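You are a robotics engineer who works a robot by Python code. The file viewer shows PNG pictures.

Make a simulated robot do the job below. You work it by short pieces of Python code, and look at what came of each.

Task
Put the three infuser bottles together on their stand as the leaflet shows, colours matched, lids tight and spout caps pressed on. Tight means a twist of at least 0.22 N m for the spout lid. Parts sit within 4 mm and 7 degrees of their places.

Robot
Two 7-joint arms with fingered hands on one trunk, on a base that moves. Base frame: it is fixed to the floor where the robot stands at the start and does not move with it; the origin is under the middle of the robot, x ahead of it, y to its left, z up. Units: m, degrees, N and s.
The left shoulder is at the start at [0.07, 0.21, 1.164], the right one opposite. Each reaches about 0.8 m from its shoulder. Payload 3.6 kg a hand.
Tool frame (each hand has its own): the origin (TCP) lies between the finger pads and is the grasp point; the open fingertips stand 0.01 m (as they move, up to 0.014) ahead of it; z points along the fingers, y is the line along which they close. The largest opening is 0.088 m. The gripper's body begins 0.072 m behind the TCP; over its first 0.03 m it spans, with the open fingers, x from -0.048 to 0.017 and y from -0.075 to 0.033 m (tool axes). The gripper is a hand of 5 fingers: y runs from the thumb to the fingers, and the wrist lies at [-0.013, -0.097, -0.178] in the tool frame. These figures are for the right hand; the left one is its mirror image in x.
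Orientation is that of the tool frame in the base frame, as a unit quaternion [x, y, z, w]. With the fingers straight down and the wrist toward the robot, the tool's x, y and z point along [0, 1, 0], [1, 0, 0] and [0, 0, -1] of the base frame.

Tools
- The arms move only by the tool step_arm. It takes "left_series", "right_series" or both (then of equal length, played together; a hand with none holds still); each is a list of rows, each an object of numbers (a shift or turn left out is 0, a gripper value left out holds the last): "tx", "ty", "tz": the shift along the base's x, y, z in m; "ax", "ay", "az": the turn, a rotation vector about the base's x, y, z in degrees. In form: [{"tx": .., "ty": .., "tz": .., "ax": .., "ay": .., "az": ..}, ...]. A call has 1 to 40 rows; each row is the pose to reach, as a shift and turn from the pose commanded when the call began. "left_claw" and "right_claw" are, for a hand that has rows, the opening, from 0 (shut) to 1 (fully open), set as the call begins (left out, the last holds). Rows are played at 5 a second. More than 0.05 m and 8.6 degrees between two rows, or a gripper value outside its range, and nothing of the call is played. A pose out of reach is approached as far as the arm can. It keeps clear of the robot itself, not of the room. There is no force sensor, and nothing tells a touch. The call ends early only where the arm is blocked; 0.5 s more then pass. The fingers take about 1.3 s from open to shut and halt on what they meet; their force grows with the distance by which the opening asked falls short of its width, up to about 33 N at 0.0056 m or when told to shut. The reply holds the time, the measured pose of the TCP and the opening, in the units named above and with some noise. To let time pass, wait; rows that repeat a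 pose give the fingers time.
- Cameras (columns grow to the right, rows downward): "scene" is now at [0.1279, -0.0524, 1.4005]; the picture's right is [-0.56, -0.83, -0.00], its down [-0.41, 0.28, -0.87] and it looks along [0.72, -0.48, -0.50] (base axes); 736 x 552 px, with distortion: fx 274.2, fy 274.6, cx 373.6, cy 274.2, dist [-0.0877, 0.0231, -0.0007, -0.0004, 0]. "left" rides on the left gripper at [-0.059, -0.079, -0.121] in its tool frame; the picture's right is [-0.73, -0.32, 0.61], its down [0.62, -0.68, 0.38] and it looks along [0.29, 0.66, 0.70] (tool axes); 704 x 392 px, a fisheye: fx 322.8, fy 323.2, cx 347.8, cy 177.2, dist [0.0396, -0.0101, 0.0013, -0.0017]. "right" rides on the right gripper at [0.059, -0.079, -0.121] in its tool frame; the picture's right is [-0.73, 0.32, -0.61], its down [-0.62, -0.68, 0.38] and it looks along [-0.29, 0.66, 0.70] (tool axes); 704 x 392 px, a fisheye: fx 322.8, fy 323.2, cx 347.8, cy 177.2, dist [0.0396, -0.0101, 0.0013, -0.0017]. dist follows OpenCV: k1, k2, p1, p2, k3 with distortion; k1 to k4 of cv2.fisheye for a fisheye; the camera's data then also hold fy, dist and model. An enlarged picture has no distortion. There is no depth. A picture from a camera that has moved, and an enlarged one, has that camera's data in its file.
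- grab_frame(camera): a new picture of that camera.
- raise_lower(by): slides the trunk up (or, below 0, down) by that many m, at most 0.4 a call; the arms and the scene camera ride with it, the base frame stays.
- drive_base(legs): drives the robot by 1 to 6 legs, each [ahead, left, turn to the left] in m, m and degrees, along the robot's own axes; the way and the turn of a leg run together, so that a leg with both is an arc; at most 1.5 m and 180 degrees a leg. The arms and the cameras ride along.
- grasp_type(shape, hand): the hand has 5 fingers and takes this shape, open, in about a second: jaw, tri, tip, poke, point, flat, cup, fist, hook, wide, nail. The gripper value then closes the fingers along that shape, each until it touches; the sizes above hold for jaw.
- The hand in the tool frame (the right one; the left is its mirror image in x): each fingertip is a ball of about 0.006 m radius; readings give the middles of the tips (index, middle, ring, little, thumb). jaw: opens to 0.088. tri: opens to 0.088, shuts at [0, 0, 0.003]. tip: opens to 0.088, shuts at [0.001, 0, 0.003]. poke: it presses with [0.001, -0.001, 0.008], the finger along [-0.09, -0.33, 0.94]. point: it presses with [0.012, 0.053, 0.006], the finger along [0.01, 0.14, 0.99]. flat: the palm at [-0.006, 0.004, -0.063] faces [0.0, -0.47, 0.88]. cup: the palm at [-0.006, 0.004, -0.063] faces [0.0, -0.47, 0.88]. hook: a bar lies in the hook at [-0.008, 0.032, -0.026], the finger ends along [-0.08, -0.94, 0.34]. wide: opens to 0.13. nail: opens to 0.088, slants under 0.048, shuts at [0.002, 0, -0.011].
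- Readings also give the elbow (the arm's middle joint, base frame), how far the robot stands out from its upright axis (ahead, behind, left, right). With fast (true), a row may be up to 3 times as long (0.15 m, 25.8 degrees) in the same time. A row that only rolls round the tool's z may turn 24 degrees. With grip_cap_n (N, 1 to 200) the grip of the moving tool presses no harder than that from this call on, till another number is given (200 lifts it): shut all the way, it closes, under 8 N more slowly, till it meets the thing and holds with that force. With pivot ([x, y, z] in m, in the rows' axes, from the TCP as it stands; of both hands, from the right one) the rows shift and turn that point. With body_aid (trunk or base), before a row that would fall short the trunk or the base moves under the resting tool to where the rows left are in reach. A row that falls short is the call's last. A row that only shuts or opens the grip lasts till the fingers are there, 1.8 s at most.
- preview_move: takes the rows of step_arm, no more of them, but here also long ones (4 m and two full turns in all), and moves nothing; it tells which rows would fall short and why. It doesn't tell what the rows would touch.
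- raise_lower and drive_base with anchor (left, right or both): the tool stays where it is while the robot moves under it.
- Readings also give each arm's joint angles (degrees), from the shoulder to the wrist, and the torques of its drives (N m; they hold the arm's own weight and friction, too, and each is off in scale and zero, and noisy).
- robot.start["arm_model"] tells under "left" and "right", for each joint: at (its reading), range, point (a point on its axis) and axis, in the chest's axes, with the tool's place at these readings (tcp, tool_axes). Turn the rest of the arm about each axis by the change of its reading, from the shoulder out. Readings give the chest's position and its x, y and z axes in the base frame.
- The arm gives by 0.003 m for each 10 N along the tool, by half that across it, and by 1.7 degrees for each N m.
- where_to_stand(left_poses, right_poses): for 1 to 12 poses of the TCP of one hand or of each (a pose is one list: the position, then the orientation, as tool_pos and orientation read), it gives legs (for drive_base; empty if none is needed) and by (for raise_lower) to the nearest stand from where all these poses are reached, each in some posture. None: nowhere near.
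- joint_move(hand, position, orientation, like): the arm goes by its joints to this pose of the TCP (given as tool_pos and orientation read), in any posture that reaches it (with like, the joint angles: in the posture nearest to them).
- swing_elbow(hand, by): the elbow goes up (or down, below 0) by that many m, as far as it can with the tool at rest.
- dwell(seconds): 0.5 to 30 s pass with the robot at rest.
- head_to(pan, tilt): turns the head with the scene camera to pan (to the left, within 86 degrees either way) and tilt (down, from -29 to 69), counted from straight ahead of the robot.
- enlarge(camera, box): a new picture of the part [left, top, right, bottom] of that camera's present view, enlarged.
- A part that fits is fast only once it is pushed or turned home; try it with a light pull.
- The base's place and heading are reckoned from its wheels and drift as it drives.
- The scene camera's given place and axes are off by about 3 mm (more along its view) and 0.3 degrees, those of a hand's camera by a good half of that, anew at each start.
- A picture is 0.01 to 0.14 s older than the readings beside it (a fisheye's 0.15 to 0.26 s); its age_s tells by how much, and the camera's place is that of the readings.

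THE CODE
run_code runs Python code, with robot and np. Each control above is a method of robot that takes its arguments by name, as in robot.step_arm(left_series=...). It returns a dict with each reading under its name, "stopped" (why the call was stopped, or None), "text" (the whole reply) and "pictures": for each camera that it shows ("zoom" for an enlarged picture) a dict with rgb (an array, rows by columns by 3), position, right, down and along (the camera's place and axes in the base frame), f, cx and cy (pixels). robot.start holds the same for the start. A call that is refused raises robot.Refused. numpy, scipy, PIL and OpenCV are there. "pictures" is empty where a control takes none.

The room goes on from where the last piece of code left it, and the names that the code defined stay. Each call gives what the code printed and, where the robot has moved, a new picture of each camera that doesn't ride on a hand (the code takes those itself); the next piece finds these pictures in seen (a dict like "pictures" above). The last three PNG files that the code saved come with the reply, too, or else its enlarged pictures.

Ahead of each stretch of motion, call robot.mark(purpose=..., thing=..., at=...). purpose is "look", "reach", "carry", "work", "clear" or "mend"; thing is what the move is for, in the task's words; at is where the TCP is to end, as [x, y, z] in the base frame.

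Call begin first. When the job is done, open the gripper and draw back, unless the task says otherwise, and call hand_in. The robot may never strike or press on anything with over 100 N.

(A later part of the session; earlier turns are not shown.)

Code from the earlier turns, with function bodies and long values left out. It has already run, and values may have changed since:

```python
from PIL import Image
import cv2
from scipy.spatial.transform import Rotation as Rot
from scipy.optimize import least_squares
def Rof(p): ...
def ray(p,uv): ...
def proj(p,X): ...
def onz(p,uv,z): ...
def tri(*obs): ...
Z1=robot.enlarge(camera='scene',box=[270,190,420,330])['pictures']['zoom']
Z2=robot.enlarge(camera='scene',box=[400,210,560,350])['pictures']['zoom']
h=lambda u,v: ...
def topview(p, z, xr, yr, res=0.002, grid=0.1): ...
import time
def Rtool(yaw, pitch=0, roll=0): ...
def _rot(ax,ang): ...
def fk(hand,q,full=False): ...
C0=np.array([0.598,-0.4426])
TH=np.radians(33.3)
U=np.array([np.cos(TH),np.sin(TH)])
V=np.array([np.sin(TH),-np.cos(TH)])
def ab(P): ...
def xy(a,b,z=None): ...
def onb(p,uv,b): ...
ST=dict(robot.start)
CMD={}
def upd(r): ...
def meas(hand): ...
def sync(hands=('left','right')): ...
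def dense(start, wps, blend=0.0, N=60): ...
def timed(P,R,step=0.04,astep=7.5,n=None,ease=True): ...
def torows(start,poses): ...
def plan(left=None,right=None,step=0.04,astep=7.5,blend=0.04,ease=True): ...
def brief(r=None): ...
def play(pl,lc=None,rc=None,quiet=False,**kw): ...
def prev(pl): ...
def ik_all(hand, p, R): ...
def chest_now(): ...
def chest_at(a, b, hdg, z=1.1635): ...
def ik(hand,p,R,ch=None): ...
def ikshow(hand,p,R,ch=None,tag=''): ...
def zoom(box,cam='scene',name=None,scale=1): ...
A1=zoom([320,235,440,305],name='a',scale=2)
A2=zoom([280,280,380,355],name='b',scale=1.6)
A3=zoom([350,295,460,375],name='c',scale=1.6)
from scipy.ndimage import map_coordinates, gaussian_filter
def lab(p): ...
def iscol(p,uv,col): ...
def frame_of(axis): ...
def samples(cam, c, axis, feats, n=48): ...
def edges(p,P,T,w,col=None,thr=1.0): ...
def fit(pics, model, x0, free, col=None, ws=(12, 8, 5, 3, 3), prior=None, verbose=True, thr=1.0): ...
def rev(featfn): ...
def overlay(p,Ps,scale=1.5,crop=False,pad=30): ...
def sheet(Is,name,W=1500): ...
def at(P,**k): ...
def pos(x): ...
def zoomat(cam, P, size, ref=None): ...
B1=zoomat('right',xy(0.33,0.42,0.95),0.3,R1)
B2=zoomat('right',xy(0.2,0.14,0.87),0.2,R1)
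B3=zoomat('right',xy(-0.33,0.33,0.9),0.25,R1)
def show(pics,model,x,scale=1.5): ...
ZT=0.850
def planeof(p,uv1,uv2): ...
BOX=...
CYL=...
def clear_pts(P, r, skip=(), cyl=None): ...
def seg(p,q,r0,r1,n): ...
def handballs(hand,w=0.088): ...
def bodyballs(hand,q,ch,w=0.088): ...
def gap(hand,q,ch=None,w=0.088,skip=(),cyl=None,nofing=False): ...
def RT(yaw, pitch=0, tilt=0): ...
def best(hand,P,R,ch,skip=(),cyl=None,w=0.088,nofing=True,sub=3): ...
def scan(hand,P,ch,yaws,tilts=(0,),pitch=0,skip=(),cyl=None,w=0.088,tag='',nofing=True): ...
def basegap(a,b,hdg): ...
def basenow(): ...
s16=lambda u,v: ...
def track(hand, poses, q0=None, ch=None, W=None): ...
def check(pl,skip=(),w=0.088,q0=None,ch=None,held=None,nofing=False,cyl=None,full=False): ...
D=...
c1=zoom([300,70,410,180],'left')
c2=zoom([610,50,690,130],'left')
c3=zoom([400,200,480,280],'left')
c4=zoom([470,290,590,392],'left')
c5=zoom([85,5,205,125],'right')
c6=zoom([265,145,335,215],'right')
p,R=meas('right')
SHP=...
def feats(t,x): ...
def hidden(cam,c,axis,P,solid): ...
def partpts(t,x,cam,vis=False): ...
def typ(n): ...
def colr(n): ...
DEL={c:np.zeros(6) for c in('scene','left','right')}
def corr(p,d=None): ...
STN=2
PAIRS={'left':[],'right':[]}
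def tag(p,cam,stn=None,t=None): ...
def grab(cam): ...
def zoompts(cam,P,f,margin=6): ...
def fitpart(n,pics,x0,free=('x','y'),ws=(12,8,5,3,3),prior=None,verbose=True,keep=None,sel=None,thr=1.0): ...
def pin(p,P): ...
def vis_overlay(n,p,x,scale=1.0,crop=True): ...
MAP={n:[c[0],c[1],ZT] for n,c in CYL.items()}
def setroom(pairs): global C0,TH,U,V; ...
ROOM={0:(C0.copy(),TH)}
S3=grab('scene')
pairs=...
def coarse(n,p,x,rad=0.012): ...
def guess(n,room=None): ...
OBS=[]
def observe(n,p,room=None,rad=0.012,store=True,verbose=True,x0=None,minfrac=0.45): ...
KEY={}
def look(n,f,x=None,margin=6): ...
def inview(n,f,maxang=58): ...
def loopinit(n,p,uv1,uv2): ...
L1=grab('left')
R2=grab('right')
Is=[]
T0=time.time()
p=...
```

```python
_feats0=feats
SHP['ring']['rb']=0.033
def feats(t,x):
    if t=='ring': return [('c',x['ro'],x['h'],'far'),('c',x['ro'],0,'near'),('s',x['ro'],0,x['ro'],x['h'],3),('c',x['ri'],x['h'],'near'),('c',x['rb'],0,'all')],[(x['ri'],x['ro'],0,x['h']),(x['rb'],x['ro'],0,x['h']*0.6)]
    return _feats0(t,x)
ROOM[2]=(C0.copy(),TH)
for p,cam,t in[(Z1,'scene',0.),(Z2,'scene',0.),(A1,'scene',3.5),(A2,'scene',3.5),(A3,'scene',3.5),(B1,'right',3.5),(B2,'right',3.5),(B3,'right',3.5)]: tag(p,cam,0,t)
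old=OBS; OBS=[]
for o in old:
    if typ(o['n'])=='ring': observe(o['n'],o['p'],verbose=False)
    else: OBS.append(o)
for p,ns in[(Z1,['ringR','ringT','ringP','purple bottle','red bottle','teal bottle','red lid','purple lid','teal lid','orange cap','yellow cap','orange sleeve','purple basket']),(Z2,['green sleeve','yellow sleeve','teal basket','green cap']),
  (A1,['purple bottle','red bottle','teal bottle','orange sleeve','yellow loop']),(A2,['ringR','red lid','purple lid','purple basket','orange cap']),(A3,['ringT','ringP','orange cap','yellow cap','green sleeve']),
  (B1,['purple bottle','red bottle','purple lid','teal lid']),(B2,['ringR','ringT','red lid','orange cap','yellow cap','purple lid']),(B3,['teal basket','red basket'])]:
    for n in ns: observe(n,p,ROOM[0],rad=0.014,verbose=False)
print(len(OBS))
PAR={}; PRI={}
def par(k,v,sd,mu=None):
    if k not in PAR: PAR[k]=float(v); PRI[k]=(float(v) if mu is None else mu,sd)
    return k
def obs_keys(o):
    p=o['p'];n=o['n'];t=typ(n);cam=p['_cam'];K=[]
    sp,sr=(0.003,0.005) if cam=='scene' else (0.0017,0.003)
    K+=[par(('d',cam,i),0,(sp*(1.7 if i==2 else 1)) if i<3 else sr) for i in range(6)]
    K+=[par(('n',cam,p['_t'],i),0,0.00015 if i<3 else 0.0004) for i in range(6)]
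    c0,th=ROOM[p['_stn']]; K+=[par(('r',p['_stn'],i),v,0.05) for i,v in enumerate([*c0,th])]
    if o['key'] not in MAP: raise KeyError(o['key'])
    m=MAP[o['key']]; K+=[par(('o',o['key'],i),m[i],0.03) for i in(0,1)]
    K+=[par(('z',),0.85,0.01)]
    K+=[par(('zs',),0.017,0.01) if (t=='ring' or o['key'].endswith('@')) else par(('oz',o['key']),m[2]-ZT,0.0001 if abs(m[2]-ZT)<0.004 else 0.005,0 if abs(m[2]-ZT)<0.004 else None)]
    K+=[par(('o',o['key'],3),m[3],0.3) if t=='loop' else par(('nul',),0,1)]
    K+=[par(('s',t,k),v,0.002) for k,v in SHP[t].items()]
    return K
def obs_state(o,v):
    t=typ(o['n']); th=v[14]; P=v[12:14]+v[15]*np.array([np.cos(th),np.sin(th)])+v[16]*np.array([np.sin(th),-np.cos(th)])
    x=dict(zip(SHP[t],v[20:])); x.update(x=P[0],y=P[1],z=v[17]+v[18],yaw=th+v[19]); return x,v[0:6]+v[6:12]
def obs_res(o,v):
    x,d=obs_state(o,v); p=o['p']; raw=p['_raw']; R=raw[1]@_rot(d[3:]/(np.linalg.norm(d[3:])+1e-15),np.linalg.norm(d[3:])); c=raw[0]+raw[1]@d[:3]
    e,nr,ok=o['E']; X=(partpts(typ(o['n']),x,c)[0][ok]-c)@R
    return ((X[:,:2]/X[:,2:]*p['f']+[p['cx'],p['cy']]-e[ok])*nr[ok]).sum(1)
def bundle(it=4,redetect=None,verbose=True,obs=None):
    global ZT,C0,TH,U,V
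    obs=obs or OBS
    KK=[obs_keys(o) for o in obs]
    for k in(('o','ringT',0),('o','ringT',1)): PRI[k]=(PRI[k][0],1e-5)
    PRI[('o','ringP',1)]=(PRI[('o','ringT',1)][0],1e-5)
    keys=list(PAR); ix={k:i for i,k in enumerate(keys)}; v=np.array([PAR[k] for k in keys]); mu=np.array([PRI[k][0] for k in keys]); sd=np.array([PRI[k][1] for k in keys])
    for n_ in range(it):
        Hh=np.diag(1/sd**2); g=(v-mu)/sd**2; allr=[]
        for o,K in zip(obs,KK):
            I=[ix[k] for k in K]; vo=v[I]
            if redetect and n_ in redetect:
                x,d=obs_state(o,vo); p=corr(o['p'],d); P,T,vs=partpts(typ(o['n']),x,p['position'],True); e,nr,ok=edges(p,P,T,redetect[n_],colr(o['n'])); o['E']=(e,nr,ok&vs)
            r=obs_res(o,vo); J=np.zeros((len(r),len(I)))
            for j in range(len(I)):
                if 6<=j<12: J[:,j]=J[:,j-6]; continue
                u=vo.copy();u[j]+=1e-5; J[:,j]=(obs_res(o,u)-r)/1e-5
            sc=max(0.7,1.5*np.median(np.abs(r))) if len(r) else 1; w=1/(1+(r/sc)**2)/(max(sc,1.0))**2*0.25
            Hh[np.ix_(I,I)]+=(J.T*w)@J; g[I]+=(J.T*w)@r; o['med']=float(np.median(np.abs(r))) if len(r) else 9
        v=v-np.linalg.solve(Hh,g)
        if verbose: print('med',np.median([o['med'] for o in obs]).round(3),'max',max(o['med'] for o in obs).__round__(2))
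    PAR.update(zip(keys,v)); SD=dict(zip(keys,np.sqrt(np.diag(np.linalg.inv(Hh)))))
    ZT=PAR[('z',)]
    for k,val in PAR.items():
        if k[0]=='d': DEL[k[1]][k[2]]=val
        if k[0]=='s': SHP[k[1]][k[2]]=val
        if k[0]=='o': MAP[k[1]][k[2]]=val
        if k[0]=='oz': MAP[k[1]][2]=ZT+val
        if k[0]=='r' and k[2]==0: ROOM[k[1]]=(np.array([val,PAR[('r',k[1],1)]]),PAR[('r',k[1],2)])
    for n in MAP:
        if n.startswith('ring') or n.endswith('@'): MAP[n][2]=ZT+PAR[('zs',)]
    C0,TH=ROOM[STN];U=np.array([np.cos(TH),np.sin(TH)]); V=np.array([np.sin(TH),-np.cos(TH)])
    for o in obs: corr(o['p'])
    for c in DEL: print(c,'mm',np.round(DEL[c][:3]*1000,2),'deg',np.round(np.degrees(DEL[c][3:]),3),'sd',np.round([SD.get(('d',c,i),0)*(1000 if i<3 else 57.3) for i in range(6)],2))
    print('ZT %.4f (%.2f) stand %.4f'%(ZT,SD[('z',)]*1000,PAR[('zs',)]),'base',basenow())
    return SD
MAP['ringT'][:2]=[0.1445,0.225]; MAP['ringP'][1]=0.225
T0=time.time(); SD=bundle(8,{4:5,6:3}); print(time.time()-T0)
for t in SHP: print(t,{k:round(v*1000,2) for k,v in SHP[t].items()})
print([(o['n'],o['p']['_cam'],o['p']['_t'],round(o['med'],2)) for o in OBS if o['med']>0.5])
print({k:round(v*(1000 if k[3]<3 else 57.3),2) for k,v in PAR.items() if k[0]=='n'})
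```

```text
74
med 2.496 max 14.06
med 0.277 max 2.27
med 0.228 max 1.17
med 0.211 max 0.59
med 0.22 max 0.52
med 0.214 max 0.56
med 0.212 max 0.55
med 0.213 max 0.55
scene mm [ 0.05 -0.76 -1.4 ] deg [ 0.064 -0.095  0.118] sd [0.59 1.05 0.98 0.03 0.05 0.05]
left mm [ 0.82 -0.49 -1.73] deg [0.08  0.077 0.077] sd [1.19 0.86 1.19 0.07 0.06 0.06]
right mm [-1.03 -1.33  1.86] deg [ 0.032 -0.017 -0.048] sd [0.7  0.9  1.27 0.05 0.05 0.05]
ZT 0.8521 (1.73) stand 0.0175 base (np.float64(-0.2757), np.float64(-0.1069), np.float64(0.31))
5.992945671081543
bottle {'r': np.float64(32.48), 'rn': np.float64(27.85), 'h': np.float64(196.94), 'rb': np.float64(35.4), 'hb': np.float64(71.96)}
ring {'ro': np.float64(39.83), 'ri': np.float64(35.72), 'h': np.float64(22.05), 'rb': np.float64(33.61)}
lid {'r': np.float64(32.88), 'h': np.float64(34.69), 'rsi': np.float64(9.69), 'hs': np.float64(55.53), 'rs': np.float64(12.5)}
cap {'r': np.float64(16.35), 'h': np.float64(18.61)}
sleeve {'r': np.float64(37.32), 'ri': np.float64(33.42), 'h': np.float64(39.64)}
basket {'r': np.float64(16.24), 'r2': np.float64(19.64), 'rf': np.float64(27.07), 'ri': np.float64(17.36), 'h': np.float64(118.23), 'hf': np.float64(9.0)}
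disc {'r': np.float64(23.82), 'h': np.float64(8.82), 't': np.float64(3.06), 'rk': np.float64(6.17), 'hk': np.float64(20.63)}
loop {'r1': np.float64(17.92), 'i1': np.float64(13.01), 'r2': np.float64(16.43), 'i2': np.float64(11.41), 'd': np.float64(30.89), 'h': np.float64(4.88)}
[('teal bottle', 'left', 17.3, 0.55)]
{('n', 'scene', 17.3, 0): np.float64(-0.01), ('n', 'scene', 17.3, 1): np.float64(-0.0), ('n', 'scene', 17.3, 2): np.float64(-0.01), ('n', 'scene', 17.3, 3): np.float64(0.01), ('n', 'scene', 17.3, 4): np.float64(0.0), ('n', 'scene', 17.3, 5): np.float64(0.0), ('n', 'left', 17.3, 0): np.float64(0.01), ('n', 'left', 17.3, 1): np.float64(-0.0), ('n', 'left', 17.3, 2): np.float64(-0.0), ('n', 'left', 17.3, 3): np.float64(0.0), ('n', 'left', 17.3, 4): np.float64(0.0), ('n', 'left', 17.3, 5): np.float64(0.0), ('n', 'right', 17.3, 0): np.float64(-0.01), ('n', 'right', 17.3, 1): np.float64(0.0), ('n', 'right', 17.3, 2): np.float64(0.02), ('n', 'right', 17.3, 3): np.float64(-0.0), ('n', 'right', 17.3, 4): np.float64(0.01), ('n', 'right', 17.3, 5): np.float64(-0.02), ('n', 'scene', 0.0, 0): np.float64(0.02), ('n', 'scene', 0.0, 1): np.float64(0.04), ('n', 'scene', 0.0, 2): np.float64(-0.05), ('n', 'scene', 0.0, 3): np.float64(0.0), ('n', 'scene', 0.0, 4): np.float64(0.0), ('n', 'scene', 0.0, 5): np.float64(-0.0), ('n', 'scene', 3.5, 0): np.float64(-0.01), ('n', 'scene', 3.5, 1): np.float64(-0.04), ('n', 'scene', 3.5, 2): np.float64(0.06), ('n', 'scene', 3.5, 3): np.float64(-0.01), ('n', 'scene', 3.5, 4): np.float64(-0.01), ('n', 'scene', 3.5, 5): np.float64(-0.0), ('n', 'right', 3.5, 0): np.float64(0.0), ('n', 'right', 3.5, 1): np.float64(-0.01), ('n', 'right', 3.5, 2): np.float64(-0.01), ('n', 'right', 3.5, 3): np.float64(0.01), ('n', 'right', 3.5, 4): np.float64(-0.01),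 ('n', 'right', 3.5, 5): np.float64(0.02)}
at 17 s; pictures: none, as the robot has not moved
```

```python
HT={'bottle':0.197,'ring':0.022,'lid':0.056,'cap':0.019,'sleeve':0.04,'basket':0.118,'disc':0.021,'loop':0.005}
RD={'bottle':0.0355,'ring':0.04,'lid':0.033,'cap':0.017,'sleeve':0.0375,'basket':0.0275,'disc':0.024,'loop':0.018}
GONE=set(); TOP={}
def refresh():
    CYL.clear()
    for n,m in MAP.items():
        if n in GONE: continue
        t=typ(n.rstrip('@')); CYL[n]=(m[0],m[1],RD[t],ZT,TOP.get(n,m[2]+HT[t]))
    BOX['table']=(-1.6,0.62,0,0.63,0.82,ZT); BOX['table2']=(0.005,0.62,-1.4,0,0.82,ZT)
BOX['tray']=(-0.84,-0.55,0.30,0.435,ZT,0.89); BOX['bracket2']=(-0.80,-0.78,0.58,0.63,ZT,1.08); BOX['shelf']=(-0.80,0.002,0.415,0.63,1.078,1.098)
refresh()
for n,m in MAP.items(): print(n,np.round(m,4))
def W(n,z=None,dz=0): m=MAP[n]; return xy(m[0],m[1],(m[2] if z is None else z)+dz)
sync()
robot.mark(purpose='reach',thing='purple bottle',at=W('purple bottle',dz=0.186).tolist())
pl=plan(left=[(W('purple bottle',dz=0.25)+[-0.02,0,0],RT(17)),(W('purple bottle',dz=0.222),RT(20))],blend=0.02); check(pl,skip=('purple bottle',))
r=play(pl)
L=grab('left'); S=grab('scene'); Is=[Image.fromarray(L['rgb'])]
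for f,ns in[(L,['purple bottle','red bottle']),(S,['purple bottle','red bottle'])]:
    for n in ns:
        p=look(n,f); x=observe(n,p,rad=0.006); I=vis_overlay(n,p,x); Is.append(I)
sheet(Is,'a')
```

```text
red bottle [0.3525 0.5256 0.8521]
teal bottle [0.1659 0.5331 0.8521]
purple bottle [0.3869 0.3904 0.8521]
yellow sleeve [-0.1346  0.3059  0.8521]
orange sleeve [0.0593 0.5436 0.8521]
green sleeve [-0.1193  0.1408  0.852 ]
red basket [-0.3036  0.3292  0.8521]
teal basket [-0.2629  0.131   0.8521]
purple basket [0.4822 0.1272 0.8521]
red lid [0.2305 0.0926 0.8521]
purple lid [0.4661 0.245  0.852 ]
teal lid [0.5543 0.4587 0.8521]
orange cap [0.1576 0.0895 0.8521]
yellow cap [0.057  0.0969 0.8521]
green cap [-0.2005  0.501   0.8521]
ringR [0.2591 0.2251 0.8695]
ringT [0.1445 0.225  0.8695]
ringP [0.0297 0.225  0.8695]
disc1 [-0.1881  0.4093  0.852 ]
disc2 [-0.3457  0.4891  0.8521]
disc3 [-0.7399  0.5141  0.8521]
yellow loop [ 0.197   0.4144  0.8521 -3.2328]
orange loop [-0.4592  0.4158  0.852  -2.6383]
green loop [-0.4328  0.5452  0.8521  1.1295]
left rows 9 gap 61 mm red bottle/finger row 8 | margin 21 j3 row 7 | miss 0.0001 | end q [97, 76, -125, 57, 112, -30, -6] elbow [0.23 0.06 1.36]
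t 19.9 stopped=None
 left p [ 1.1377 -0.522   1.0737] err(mm) [ 0.7  2.6 -0.4] aerr [ 0.1 -0.2  0.2] w 0.0865 q [92, 77, -119, 57, 109, -31, -6] elb [ 0.82 -0.33  1.35]
 right p [ 0.1709 -1.0332  1.1684] err(mm) [0.4 0.3 0.3] aerr [0. 0. 0.] w 0.0875 q [44, 114, -60, 129, 76, -35, 31] elb [-0.1  -0.77  1.45]
purple bottle  left  [0.3804 0.3904 0.8521] n 15 in 8 med 0.85 BAD 
red bottle     left  [0.3527 0.5255 0.8521] n 87 in 71 med 0.39  
purple bottle  scene [0.3833 0.3914 0.8521] n 7 in 5 med 0.45 BAD 
red bottle     scene [0.3539 0.5263 0.8506] n 109 in 105 med 0.33
at 20 s; pictures: scene, a.png
```

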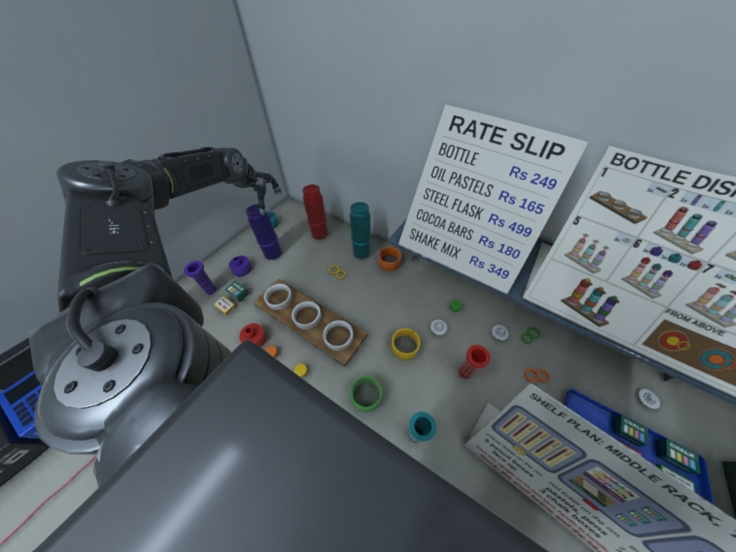

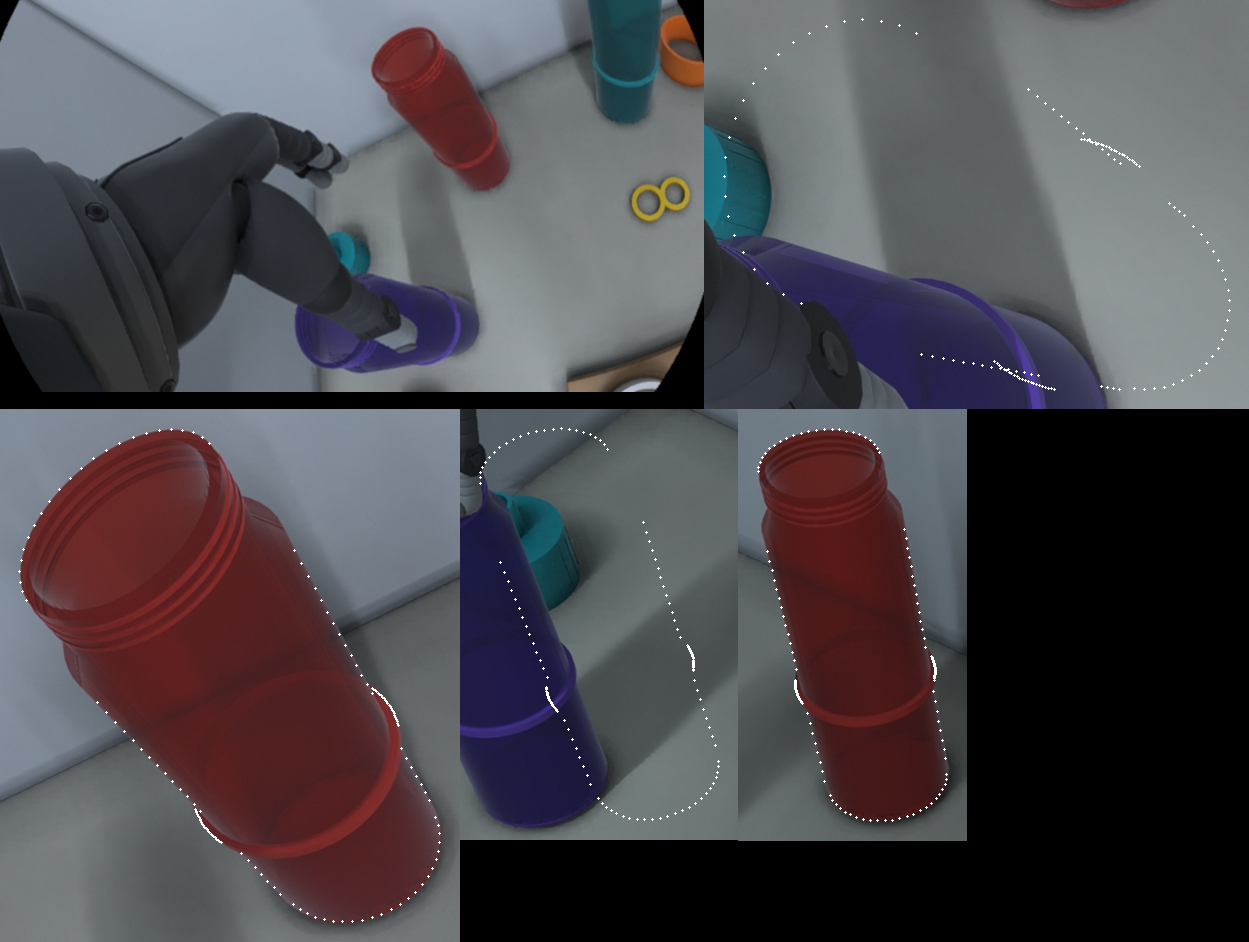

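```python
print(ST['robot x, y, heading'],ST['chest position'],ST['chest axes'])
def mount(hand):
    A=PAIRS[hand]; nom=np.array([-0.059 if hand=='left' else 0.059,-0.079,-0.121])
    t=(np.sum([a[1] for a in A],0)+nom*1.5)/(len(A)+1.5); R=Rot.concatenate([a[2] for a in A]).mean(); return t,R
def tcp(f):
    t,R=mount(f['_cam']); Rt=Rot.from_matrix(f['_raw'][1])*R.inv(); return f['_raw'][0]-Rt.apply(t),Rt
print([ (a[0],a[1]) for a in PAIRS['left']], tcp(L)[0]-CMD['left'][0])
P=tri((S,(259,209)),(L,(335,322)))[0]; print(ab(P), ab(onz(S,(270,251),ZT)))
KEY['purple bottle']='purple bottle2'; MAP['purple bottle2']=[*ab(onz(S,(270,251),ZT))[:2],ZT]; GONE.add('purple bottle2')
Is=[]; x0=guess('purple bottle2') if False else dict(zip('xyz',W('purple bottle2')))
ps=[look('purple bottle',f,x0,12) for f in(S,L)]
x=coarse('purple bottle',ps[0],x0,0.02); x=fitpart('purple bottle',ps,x,['x','y','z','tx','ty']); print(ab(pos(x)))
Is=[vis_overlay('purple bottle',p,x) for p in ps]
D=np.abs(S['rgb'].astype(int)-S3['rgb'].astype(int)).max(2); Is.append(Image.fromarray(np.uint8(np.clip(D*4,0,255))).convert('RGB'))
sheet(Is,'a')
```

```text
[0.3093, -0.487, -55.4] [0.3117, -0.4846, 1.3617] [[0.5658, -0.8245, -0.0013], [0.8245, 0.5658, -0.0004], [0.0011, -0.0009, 1.0]]
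[(17.3, array([-0.0587, -0.0799, -0.1202])), (19.9, array([-0.0594, -0.0778, -0.1199]))] [ 0.0013  0.0016 -0.0009]
[0.4106 0.3555 1.0599] [0.4471 0.3574 0.8521]
Traceback (most recent call last):
  File "code29", line 13, in <module>
    x=coarse('purple bottle',ps[0],x0,0.02); x=fitpart('purple bottle',ps,x,['x','y','z','tx','ty']); print(ab(pos(x)))
                                               ~~~~~~~^^^^^^^^^^^^^^^^^^^^^^^^^^^^^^^^^^^^^^^^^^^^^^
  File "code25", line 69, in fitpart
    s=least_squares(res,[x[k]*1000 for k in free],loss='cauchy',f_scale=max(0.6,w/5))
                         ~^^^
KeyError: 'tx'
at 20 s; pictures: 180_zoom.png, 181_zoom.png
```

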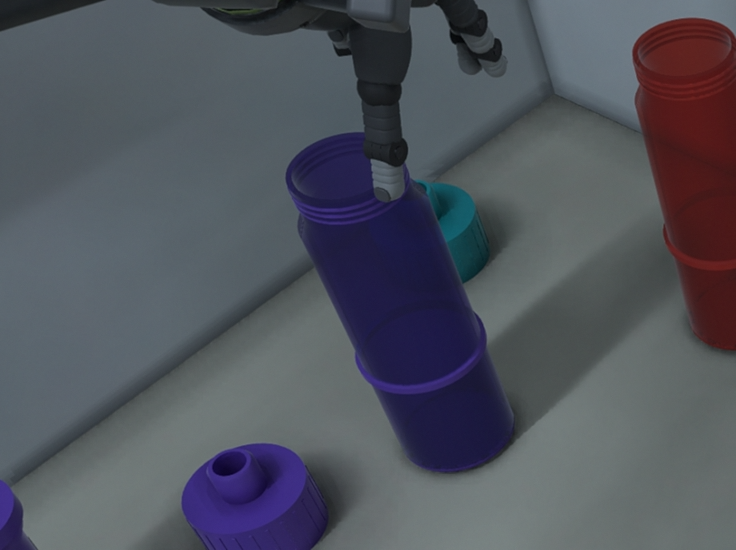

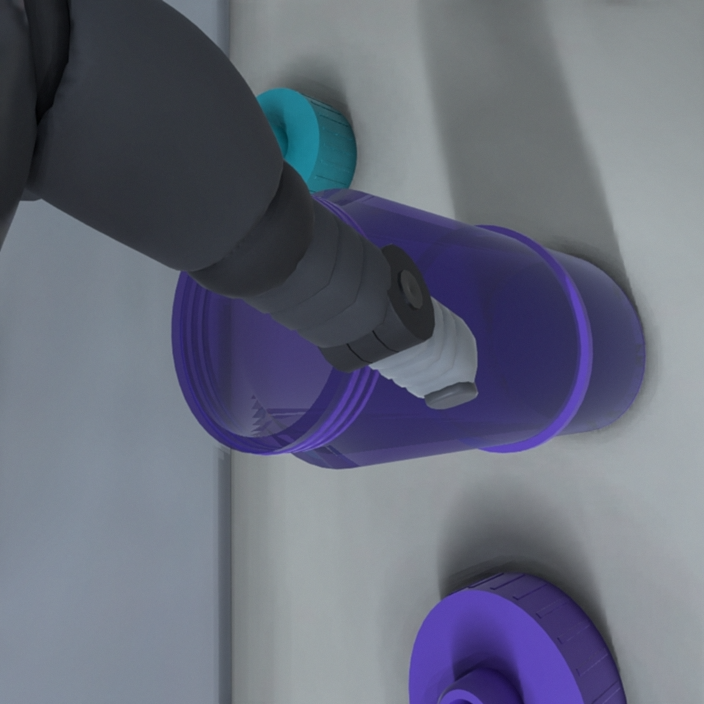

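```python
x0=dict(zip('xyz',xy(0.432,0.358,ZT)),tx=0,ty=0)
x=coarse('purple bottle',ps[0],x0,0.02); x=fitpart('purple bottle',ps,x,['x','y','z','tx','ty']); print(ab(pos(x)))
Is=[vis_overlay('purple bottle',p,x) for p in ps]
D=np.abs(cv2.GaussianBlur(S['rgb'],(3,3),0).astype(int)-cv2.GaussianBlur(S3['rgb'],(3,3),0).astype(int)).max(2); Is.append(Image.fromarray(np.uint8(np.clip(D*4,0,255))).convert('RGB'))
sheet(Is,'a')
```

```text
purple bottle x=1.1536(0.18) y=-0.4724(0.11) z=0.8508(0.17) tx=0.0028(1.46) ty=0.0003(0.86) | n 142 in 121 med 0.23
[0.43   0.3566 0.8508]
at 20 s; pictures: a.png
```

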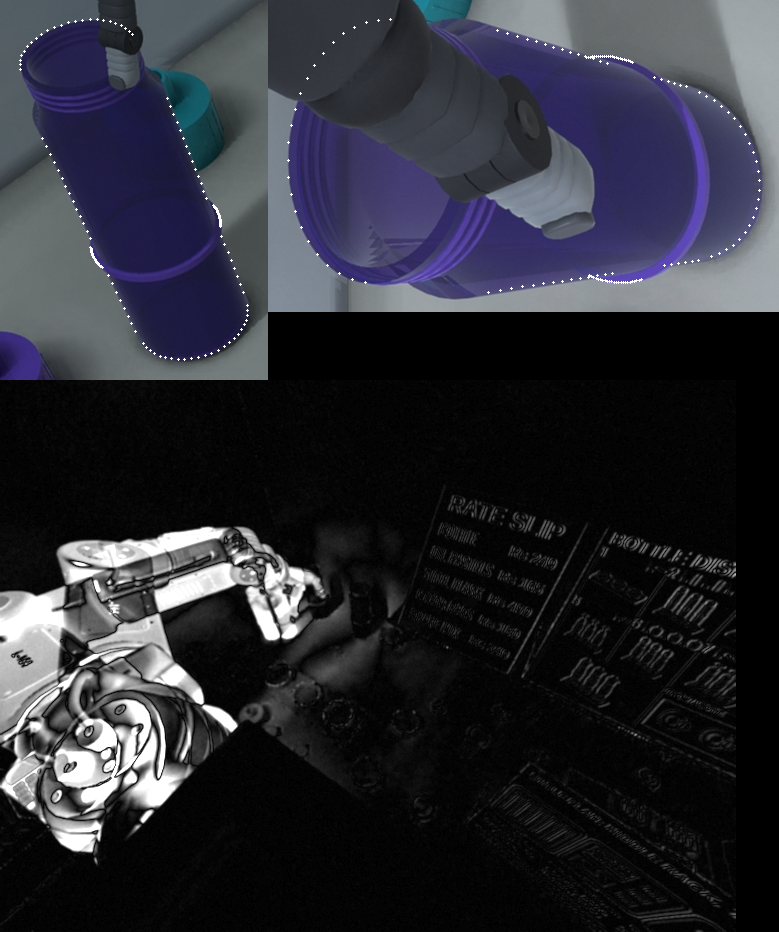

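```python
MAP['purple bottle'][:2]=ab(pos(x))[:2]; MAP['purple bottle2'][:2]=ab(pos(x))[:2]; refresh()
for p in ps: observe('purple bottle',p,rad=0.003)
for n in('teal bottle','yellow loop','purple lid'):
    if inview(n,L): observe(n,look(n,L),rad=0.004)
SD=bundle(3,{1:3},verbose=False); MAP['purple bottle'][:2]=MAP['purple bottle2'][:2]; refresh()
def bias(hand,f=None):
    # commanded minus true pose of the tool, from the hand camera's place
    p,R=tcp(f or grab(hand)); return CMD[hand][0]-p,CMD[hand][1]*R.inv()
def withbias(b,wps): return [(np.array(p)+b[0],b[1]*R) for p,R in wps]
b=bias('left',L); print(b[0],np.degrees(b[1].as_rotvec()))
G=W('purple bottle',dz=0.186)
robot.mark(purpose='reach',thing='purple bottle',at=G.tolist())
pl=plan(left=withbias(b,[(G+[0,0,0.036],RT(20)),(G,RT(20))]),step=0.02,blend=0.008); check(pl,skip=('purple bottle',))
r=play(pl)
def rel(n,hand,cams=None,x0=None,free=('x','y'),rad=0.006,show=True,prior=None):
    F={c:grab(c) for c in set((cams or (hand,))+(hand,))}; x0=x0 or guess(n); ps=[look(n,F[c],x0) for c in(cams or (hand,))]
    x=coarse(n,ps[0],x0,rad) if rad else x0; x=fitpart(n,ps,x,free,ws=(8,5,3,3),prior=prior); p,R=tcp(F[hand])
    print('  in tool axes (mm)',np.round(R.inv().apply(pos(x)-p)*1000,1),'room',ab(pos(x)),'tcp',ab(p))
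    if show: sheet([Image.fromarray(F[hand]['rgb'])]+[vis_overlay(n,q,x) for q in ps],'a')
    return x,F,ps
x,F,ps=rel('purple bottle','left',('left','scene'))
```

```text
purple bottle  scene [0.4294 0.3562 0.8515] n 85 in 85 med 0.18  
purple bottle  left  [0.4293 0.3568 0.8519] n 58 in 51 med 0.25  
teal bottle    left  [0.167  0.5332 0.8523] n 96 in 88 med 0.25  
yellow loop    left  [0.198  0.4157 0.8512] n 144 in 141 med 0.07  yaw -185.2
scene mm [-0.34 -1.27 -1.82] deg [ 0.055 -0.091  0.117] sd [0.55 0.99 0.91 0.03 0.04 0.04]
left mm [-0.03  0.05 -1.07] deg [0.083 0.079 0.068] sd [1.05 0.7  1.08 0.05 0.05 0.04]
right mm [-0.47 -1.23  2.31] deg [ 0.031 -0.028 -0.055] sd [0.61 0.88 1.19 0.04 0.04 0.04]
ZT 0.8509 (1.52) stand 0.0175 base (np.float64(-0.2771), np.float64(-0.1074), np.float64(0.3))
[-0.0013 -0.0016  0.0009] [-0.0828  0.217  -0.1654]
left rows 6 gap 70 mm red bottle/finger row 0 | margin 29 j3 row 0 | miss 0.0000 | end q [79, 75, -113, 44, 133, -31, -30] elbow [0.23 0.06 1.33]
t 21.7 stopped=None
 left p [ 1.1534 -0.4717  1.0337] err(mm) [ 0.4  2.  -4.2] aerr [ 0.  -0.1  0.1] w 0.0865 q [76, 75, -110, 44, 133, -30, -30] elb [ 0.82 -0.34  1.33]
 right p [ 0.1709 -1.0331  1.1685] err(mm) [0.4 0.4 0.4] aerr [0. 0. 0.] w 0.0875 q [44, 115, -60, 129, 76, -35, 31] elb [-0.1  -0.77  1.45]
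purple bottle x=1.1540(0.14) y=-0.4720(0.05) | n 125 in 96 med 0.40
  in tool axes (mm) [  1.    0.3 184. ] room [0.4293 0.3562 0.8509] tcp [0.4285 0.3562 1.0349]
at 22 s; pictures: scene, a.png
```

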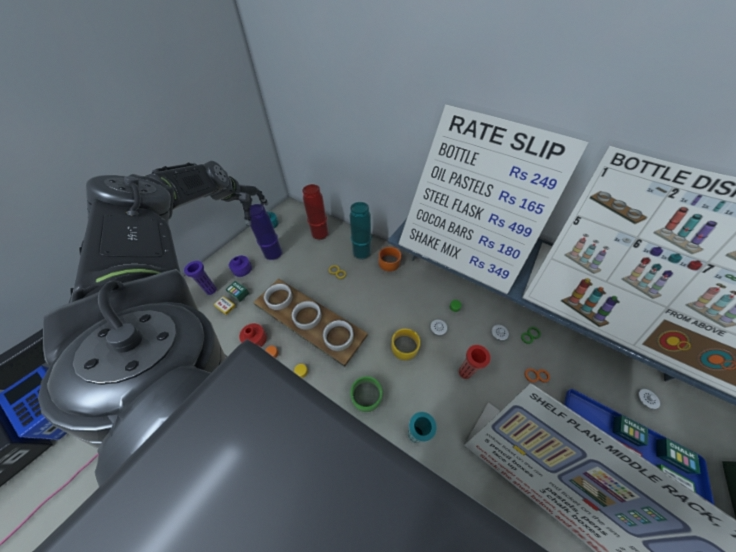

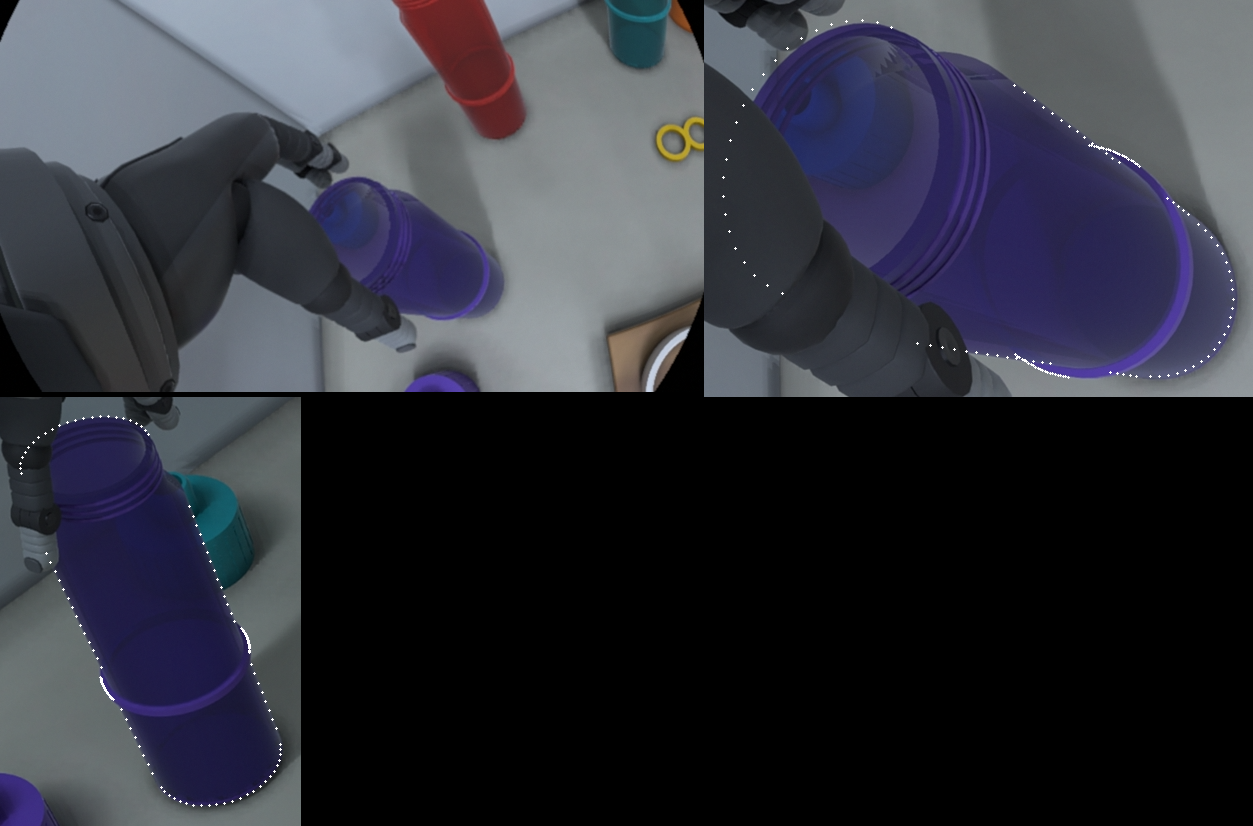

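```python
def grip(hand,claw,cap=None,n=1):
    a={hand+'_series':[dict(tx=0.,ty=0.,tz=0.)]*n,hand+'_claw':float(claw)}
    if cap: a['grip_cap_n']=cap
    r=upd(robot.step_arm(**a)); print('t',ST['time_s'],'width',ST[hand+'_width'],'tips',ST[hand+'_fingertips'],'torq',ST[hand+'_joint torques'],r['stopped']); return r
def shift(hand,d,**k): return plan(**{hand:[(CMD[hand][0]+np.array(d),CMD[hand][1])]},**k)
grip('left',0,20)
x['tx']=x['ty']=0
x,F,ps=rel('purple bottle','left',('left','scene'),x,('x','y','z','tx','ty'),rad=0)
```

```text
t 23.5 width 0.0487 tips [[-0.0076, 0.0301, 0.0026], [0.0073, 0.0295, 0.0032], [0.0218, -0.006, -0.0464], [0.0301, -0.007, -0.0528], [0.0001, -0.032, 0.0025]] torq [9.34, 3.71, 4.37, -3.11, 0.2, 0.39, 0.0] None
purple bottle x=1.1551(0.22) y=-0.4720(0.10) z=0.8513(0.21) tx=-0.0149(1.82) ty=0.0048(0.98) | n 129 in 105 med 0.31
  in tool axes (mm) [  1.4   1.5 183.3] room [0.4301 0.3568 0.8513] tcp [0.4286 0.356  1.0346]
at 24 s; pictures: scene, a.png
```

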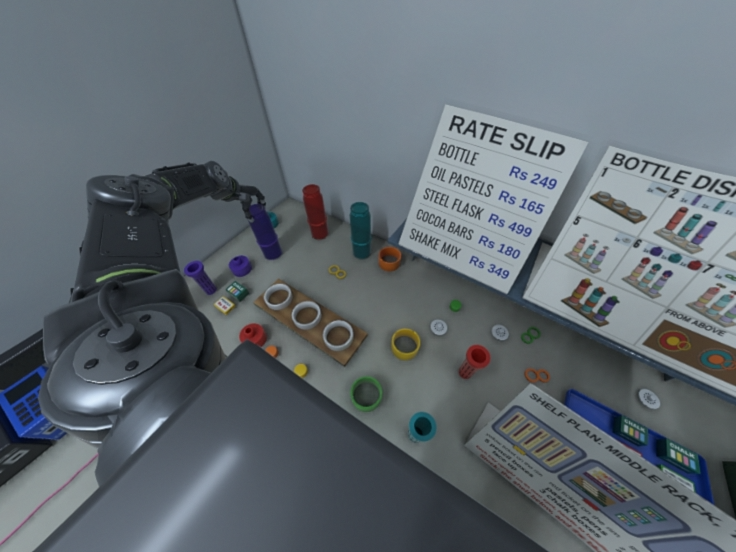

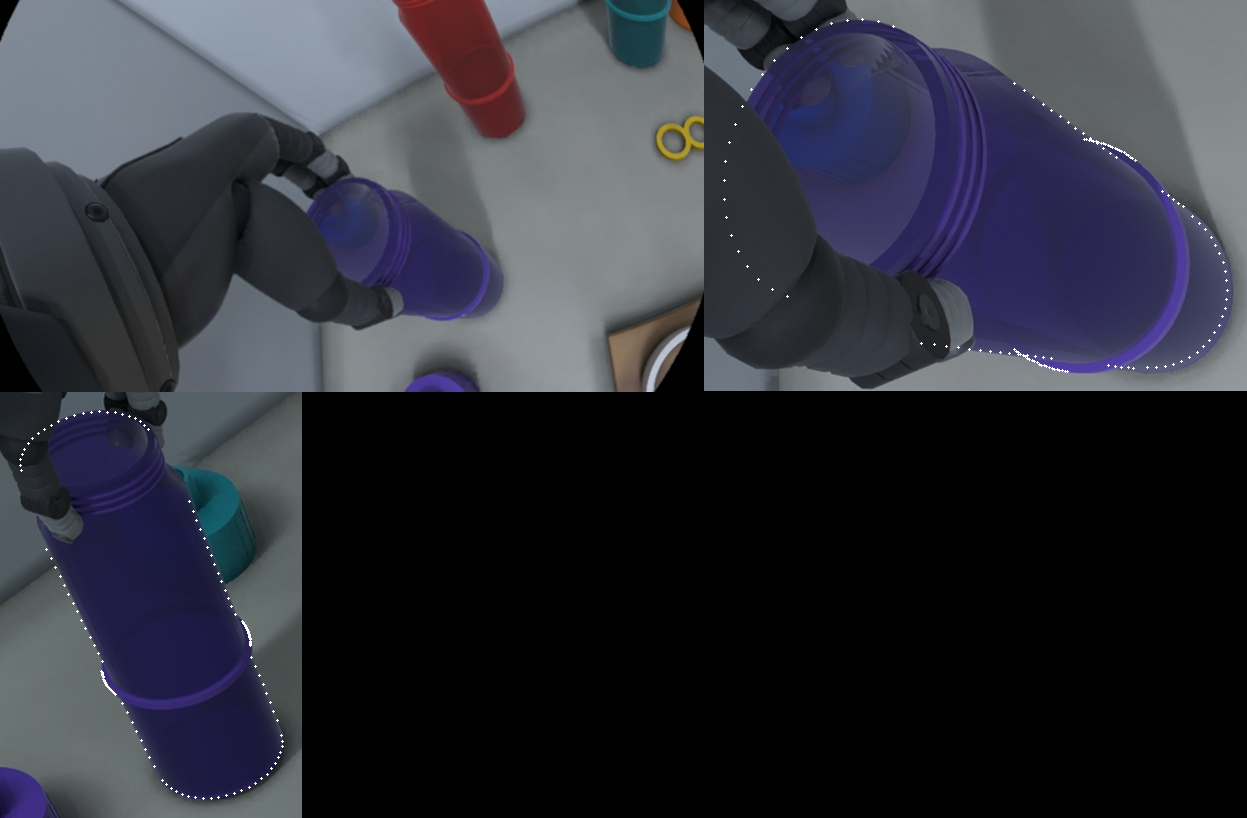

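```python
GONE.add('purple bottle'); refresh()
def hold(hand,x,F):
    p,R=tcp(F[hand]); ax=np.array([x.get('tx',0),x.get('ty',0),1.]); ax/=np.linalg.norm(ax)
    H=dict(c=R.inv().apply(pos(x)-p),ax=R.inv().apply(ax))
    if 'yaw' in x: H['e']=R.inv().apply([np.cos(x['yaw']),np.sin(x['yaw']),0])
    return H
def heldx(H,p,R):
    c=p+R.apply(H['c']); ax=R.apply(H['ax']); x=dict(x=c[0],y=c[1],z=c[2],tx=ax[0]/ax[2],ty=ax[1]/ax[2])
    if 'e' in H: e=R.apply(H['e']); x['yaw']=np.arctan2(e[1],e[0])
    return x
def heldballs(H,t):
    r=RD[t];hh=HT[t]; n=max(2,int(hh/0.03)+1); B=[]
    x_,y_,z_=frame_of(H['ax']) if abs(H['ax'][0])<0.9 else (np.array([0,1.,0]),np.cross(H['ax'],[0,1.,0]),H['ax'])
    for z in np.linspace(0.002,hh-0.002,n):
        for a in np.arange(0,360,30): B.append([*(H['c']+z_*z+(r-0.002)*(np.cos(np.radians(a))*x_+np.sin(np.radians(a))*y_)),0.002])
    return np.array(B)
def level(H,R):
    # the least turn of R that sets the held part upright
    ax=R.apply(H['ax']); c=np.cross(ax,[0,0,1.]); return Rot.from_rotvec(c/max(np.linalg.norm(c),1e-9)*np.arcsin(min(1,np.linalg.norm(c))))*R
def tool_for(H,foot,R,lev=True):
    R=level(H,R) if lev else R
    return np.array(foot)-R.apply(H['c']),R
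H=dict(c=np.array([0.001,0.0003,0.184]),ax=np.array([0,0,-1.]))
T=W('ringP'); p0,R0_=CMD['left']
robot.mark(purpose='carry',thing='purple bottle',at=(T+[0,0,0.184]).tolist())
wp=[(p0+[0,0,0.075],R0_),(xy(0.12,0.28,p0[2]+0.075),RT(-35)),tool_for(H,T+[0,0,0.05],RT(-45)),tool_for(H,T+[0,0,0.032],RT(-45))]
pl=plan(left=wp,blend=0.03,step=0.035); check(pl,held={'left':heldballs(H,'bottle')},skip=('table',)); prev(pl)
```

```text
left rows 16 gap 107 mm red bottle/finger row 0 | margin 8 j4 row 14 | miss 0.0001 | end q [93, 102, -116, 135, 83, -39, -15] elbow [ 0.24 -0.08  1.35]
   held gap 10 ringP row 15
every row is in reach
left fingertips at the last pose, as now bent (base frame): [[0.736, -0.616, 1.081], [0.75, -0.619, 1.081], [0.77, -0.586, 1.132], [0.779, -0.586, 1.137], [0.754, -0.556, 1.081]]
at 24 s; pictures: scene
```

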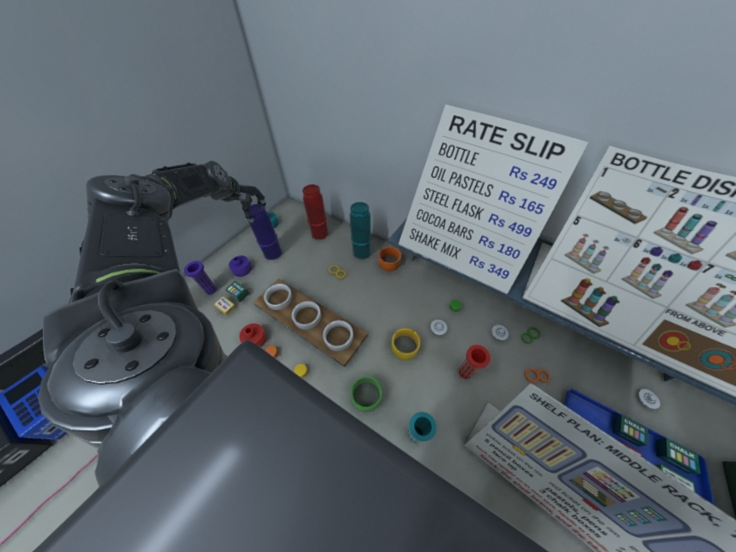

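```python
r=play(pl)
def measure_held(n,hand,H,cams,free=('x','y','z','tx','ty'),rad=0.0,sel=None,prior=None,ws=(12,8,5,3,3),name='a',extra=()):
    F={c:grab(c) for c in set(tuple(cams)+(hand,))}; p,R=tcp(F[hand]); x0=heldx(H,p,R); ps=[look(n,F[c],x0) for c in cams]
    x=coarse(n,ps[0],x0,rad) if rad else x0
    x=fitpart(n,ps,x,free,sel=sel,prior=prior,ws=ws); H2=hold(hand,x,F)
    print('  held: foot in tool axes',np.round(H2['c']*1000,1),'tilt deg (tool x,y)',np.round(np.degrees(H2['ax'][:2]),2),'| room',ab(pos(x)),'lean',np.round(np.degrees([x['tx'],x['ty']]),2))
    sheet([Image.fromarray(F[hand]['rgb'])]+[vis_overlay(n,q,x) for q in ps],name)
    return x,H2,F,ps
low=lambda P,x,p:(P[:,2]-x['z'])<0.17
x,H,F,ps=measure_held('purple bottle','left',H,('left','scene'),sel=low,prior={'z':0.001})
print('ring',MAP['ringP'])
```

```text
t 27.3 stopped=None
 left p [ 0.7484 -0.5873  1.0836] err(mm) [-0.5  1.1 -0.8] aerr [-0.2  0.1  0.1] w 0.0440 q [97, 104, -119, 135, 83, -40, -17] elb [ 0.75 -0.21  1.34]
 right p [ 0.1706 -1.0334  1.1682] err(mm) [0.1 0.1 0.1] aerr [0. 0. 0.] w 0.0875 q [44, 114, -60, 129, 77, -36, 31] elb [-0.1  -0.77  1.45]
purple bottle x=0.7499(0.22) y=-0.5888(0.14) z=0.9011(0.34) tx=0.0050(3.00) ty=0.0090(1.64) | n 112 in 98 med 0.31
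  held: foot in tool axes [  1.2   0.9 183.5] tilt deg (tool x,y) [ 0.07 -0.42] | room [0.0295 0.225  0.9011] lean [0.29 0.52]
ring [np.float64(0.029477198885730454), np.float64(0.2249999767473822), np.float64(0.8684311641157524)]
at 27 s; pictures: scene, a.png
```

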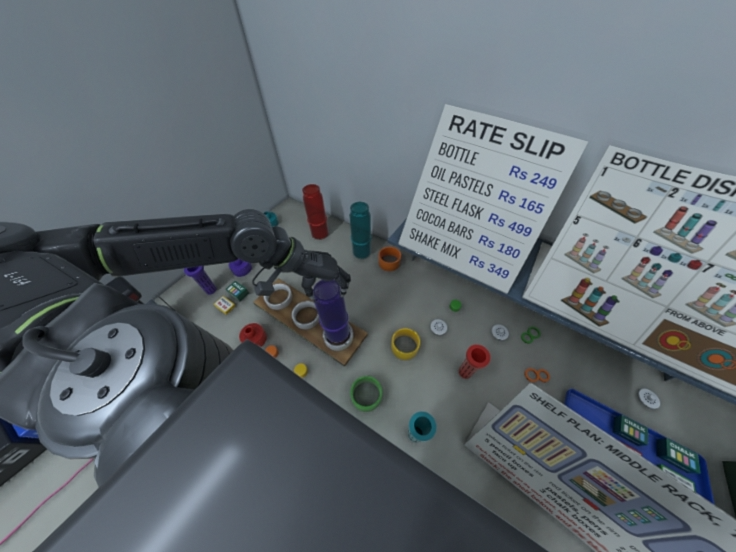

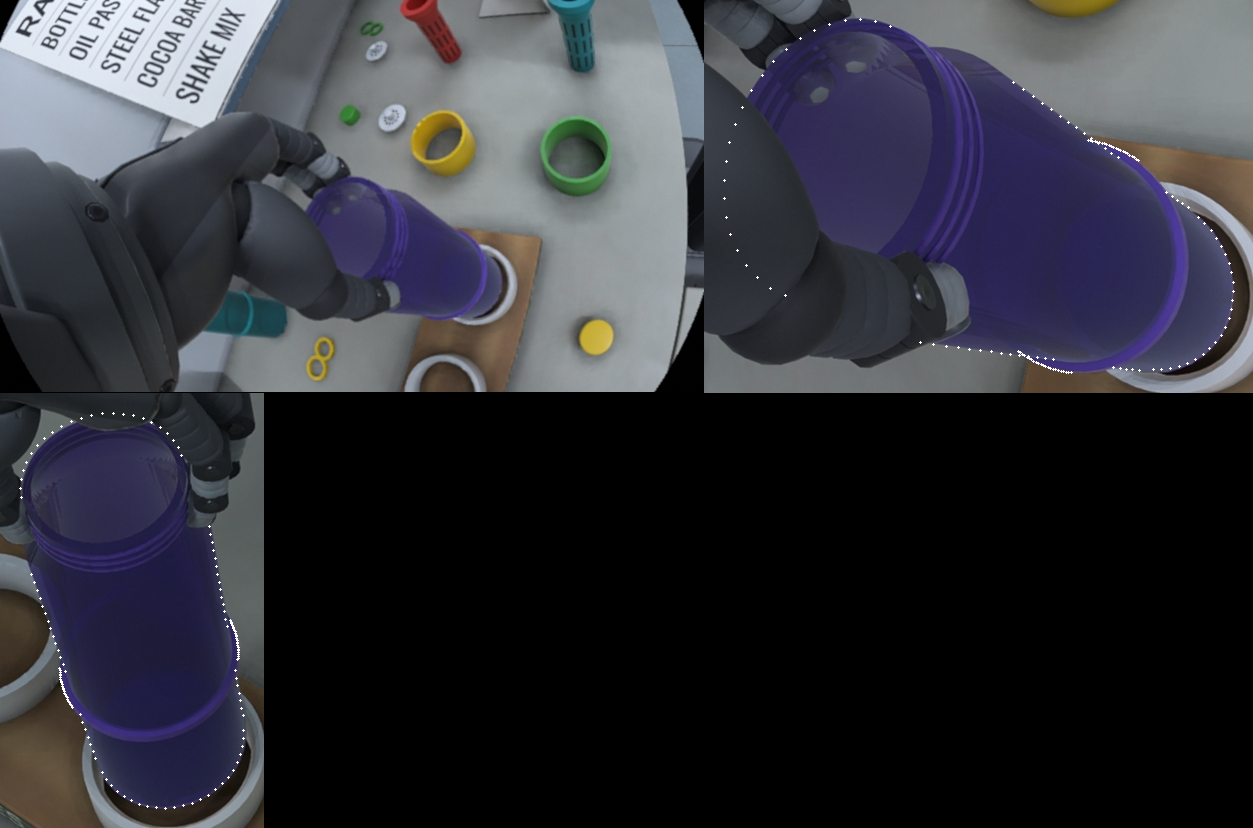

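```python
print(ST['left_fingertips'])
for n in('yellow sleeve','green sleeve','yellow cap','green cap','disc1','disc2','yellow loop','green loop'): observe(n,look(n,F['left']),rad=0.004)
SD=bundle(3,{1:3},verbose=False); refresh()
x,H,F,ps=measure_held('purple bottle','left',H,('left','scene'),sel=low,prior={'z':0.001},ws=(5,3,3))
xr=fitpart('ringP',[look('ringP',F[c]) for c in('left','scene')],guess('ringP'),ws=(4,3,3)); print(ab(pos(xr)),MAP['ringP'])
b=bias('left',F['left']); T=W('ringP'); R=tcp(F['left'])[1]
pl=plan(left=withbias(b,[tool_for(H,T+[0,0,0.02],R),tool_for(H,T+[0,0,0.0005],R)]),step=0.01,blend=0)
r=play(pl)
x,H2,F,ps=measure_held('purple bottle','left',H,('left','scene'),sel=lambda P,x,p:low(P,x,p)&(P[:,2]>0.9),prior={'z':0.001},ws=(5,3,3)); print(bias('left',F['left'])[0],b[0],ST['left_joint torques'])
```

```text
[[-0.0071, 0.0289, 0.0028], [0.0073, 0.0295, 0.0032], [0.0206, -0.0043, -0.0543], [0.031, -0.0041, -0.0593], [0.0, -0.0307, 0.0031]]
yellow sleeve  left  [-0.1359  0.3057  0.8495] n 85 in 80 med 0.17  
green sleeve   left  [-0.1206  0.1406  0.8491] n 60 in 59 med 0.11  
yellow cap     left  [0.056  0.0973 0.853 ] n 58 in 47 med 0.18  
green cap      left  [-0.2014  0.5     0.8503] n 51 in 51 med 0.13  
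disc1          left  [-0.19    0.4096  0.849 ] n 78 in 77 med 0.25  
disc2          left  [-0.347   0.4885  0.8504] n 77 in 67 med 0.34  
yellow loop    left  [0.1962 0.4157 0.8472] n 146 in 142 med 0.20  yaw -185.1
green loop     left  [-0.4349  0.5452  0.8498] n 133 in 132 med 0.14  yaw 64.6
scene mm [-0.34 -1.   -2.  ] deg [ 0.062 -0.102  0.114] sd [0.46 0.9  0.86 0.03 0.03 0.03]
left mm [ 0.22  0.21 -1.64] deg [ 0.064 -0.005  0.063] sd [0.81 0.5  0.98 0.03 0.03 0.03]
right mm [-0.55 -1.03  2.33] deg [ 0.043 -0.029 -0.06 ] sd [0.56 0.81 1.16 0.04 0.04 0.03]
ZT 0.8507 (1.49) stand 0.0176 base (np.float64(-0.2769), np.float64(-0.1072), np.float64(0.28))
purple bottle x=0.7498(0.21) y=-0.5887(0.15) z=0.9007(0.32) tx=0.0093(3.13) ty=0.0100(1.78) | n 114 in 97 med 0.23
  held: foot in tool axes [  1.1   0.8 183.9] tilt deg (tool x,y) [ 0.3  -0.52] | room [0.0295 0.2251 0.9007] lean [0.53 0.57]
ringP         x=0.7494(0.03) y=-0.5887(0.03) | n 149 in 107 med 0.37
[0.0291 0.2248 0.8683] [np.float64(0.029455522321295217), np.float64(0.22499997751601758), np.float64(0.8683322780219236)]
t 28.7 stopped=None
 left p [ 0.7464 -0.5888  1.0535] err(mm) [-0.7  1.3  1. ] aerr [-0.2 -0.1  0.3] w 0.0438 q [94, 100, -123, 133, 76, -33, -13] elb [ 0.76 -0.22  1.35]
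 right p [ 0.1681 -1.0331  1.1676] err(mm) [-2.4  0.4 -0.5] aerr [0. 0. 0.] w 0.0875 q [44, 114, -60, 129, 76, -36, 31] elb [-0.1  -0.77  1.45]
purple bottle x=0.7465(0.22) y=-0.5882(0.22) z=0.8703(0.33) tx=0.0256(2.75) ty=-0.0018(2.56) | n 103 in 98 med 0.41
  held: foot in tool axes [ -0.8   1.5 182.4] tilt deg (tool x,y) [ 2.01 -0.69] | room [0.027  0.2228 0.8703] lean [ 1.47 -0.1 ]
[ 0.0016 -0.002  -0.0002] [-0.0004 -0.001  -0.0002] [1.32, -1.28, 3.8, 1.97, 0.05, 0.12, 0.06]
at 29 s; pictures: scene, a.png
```

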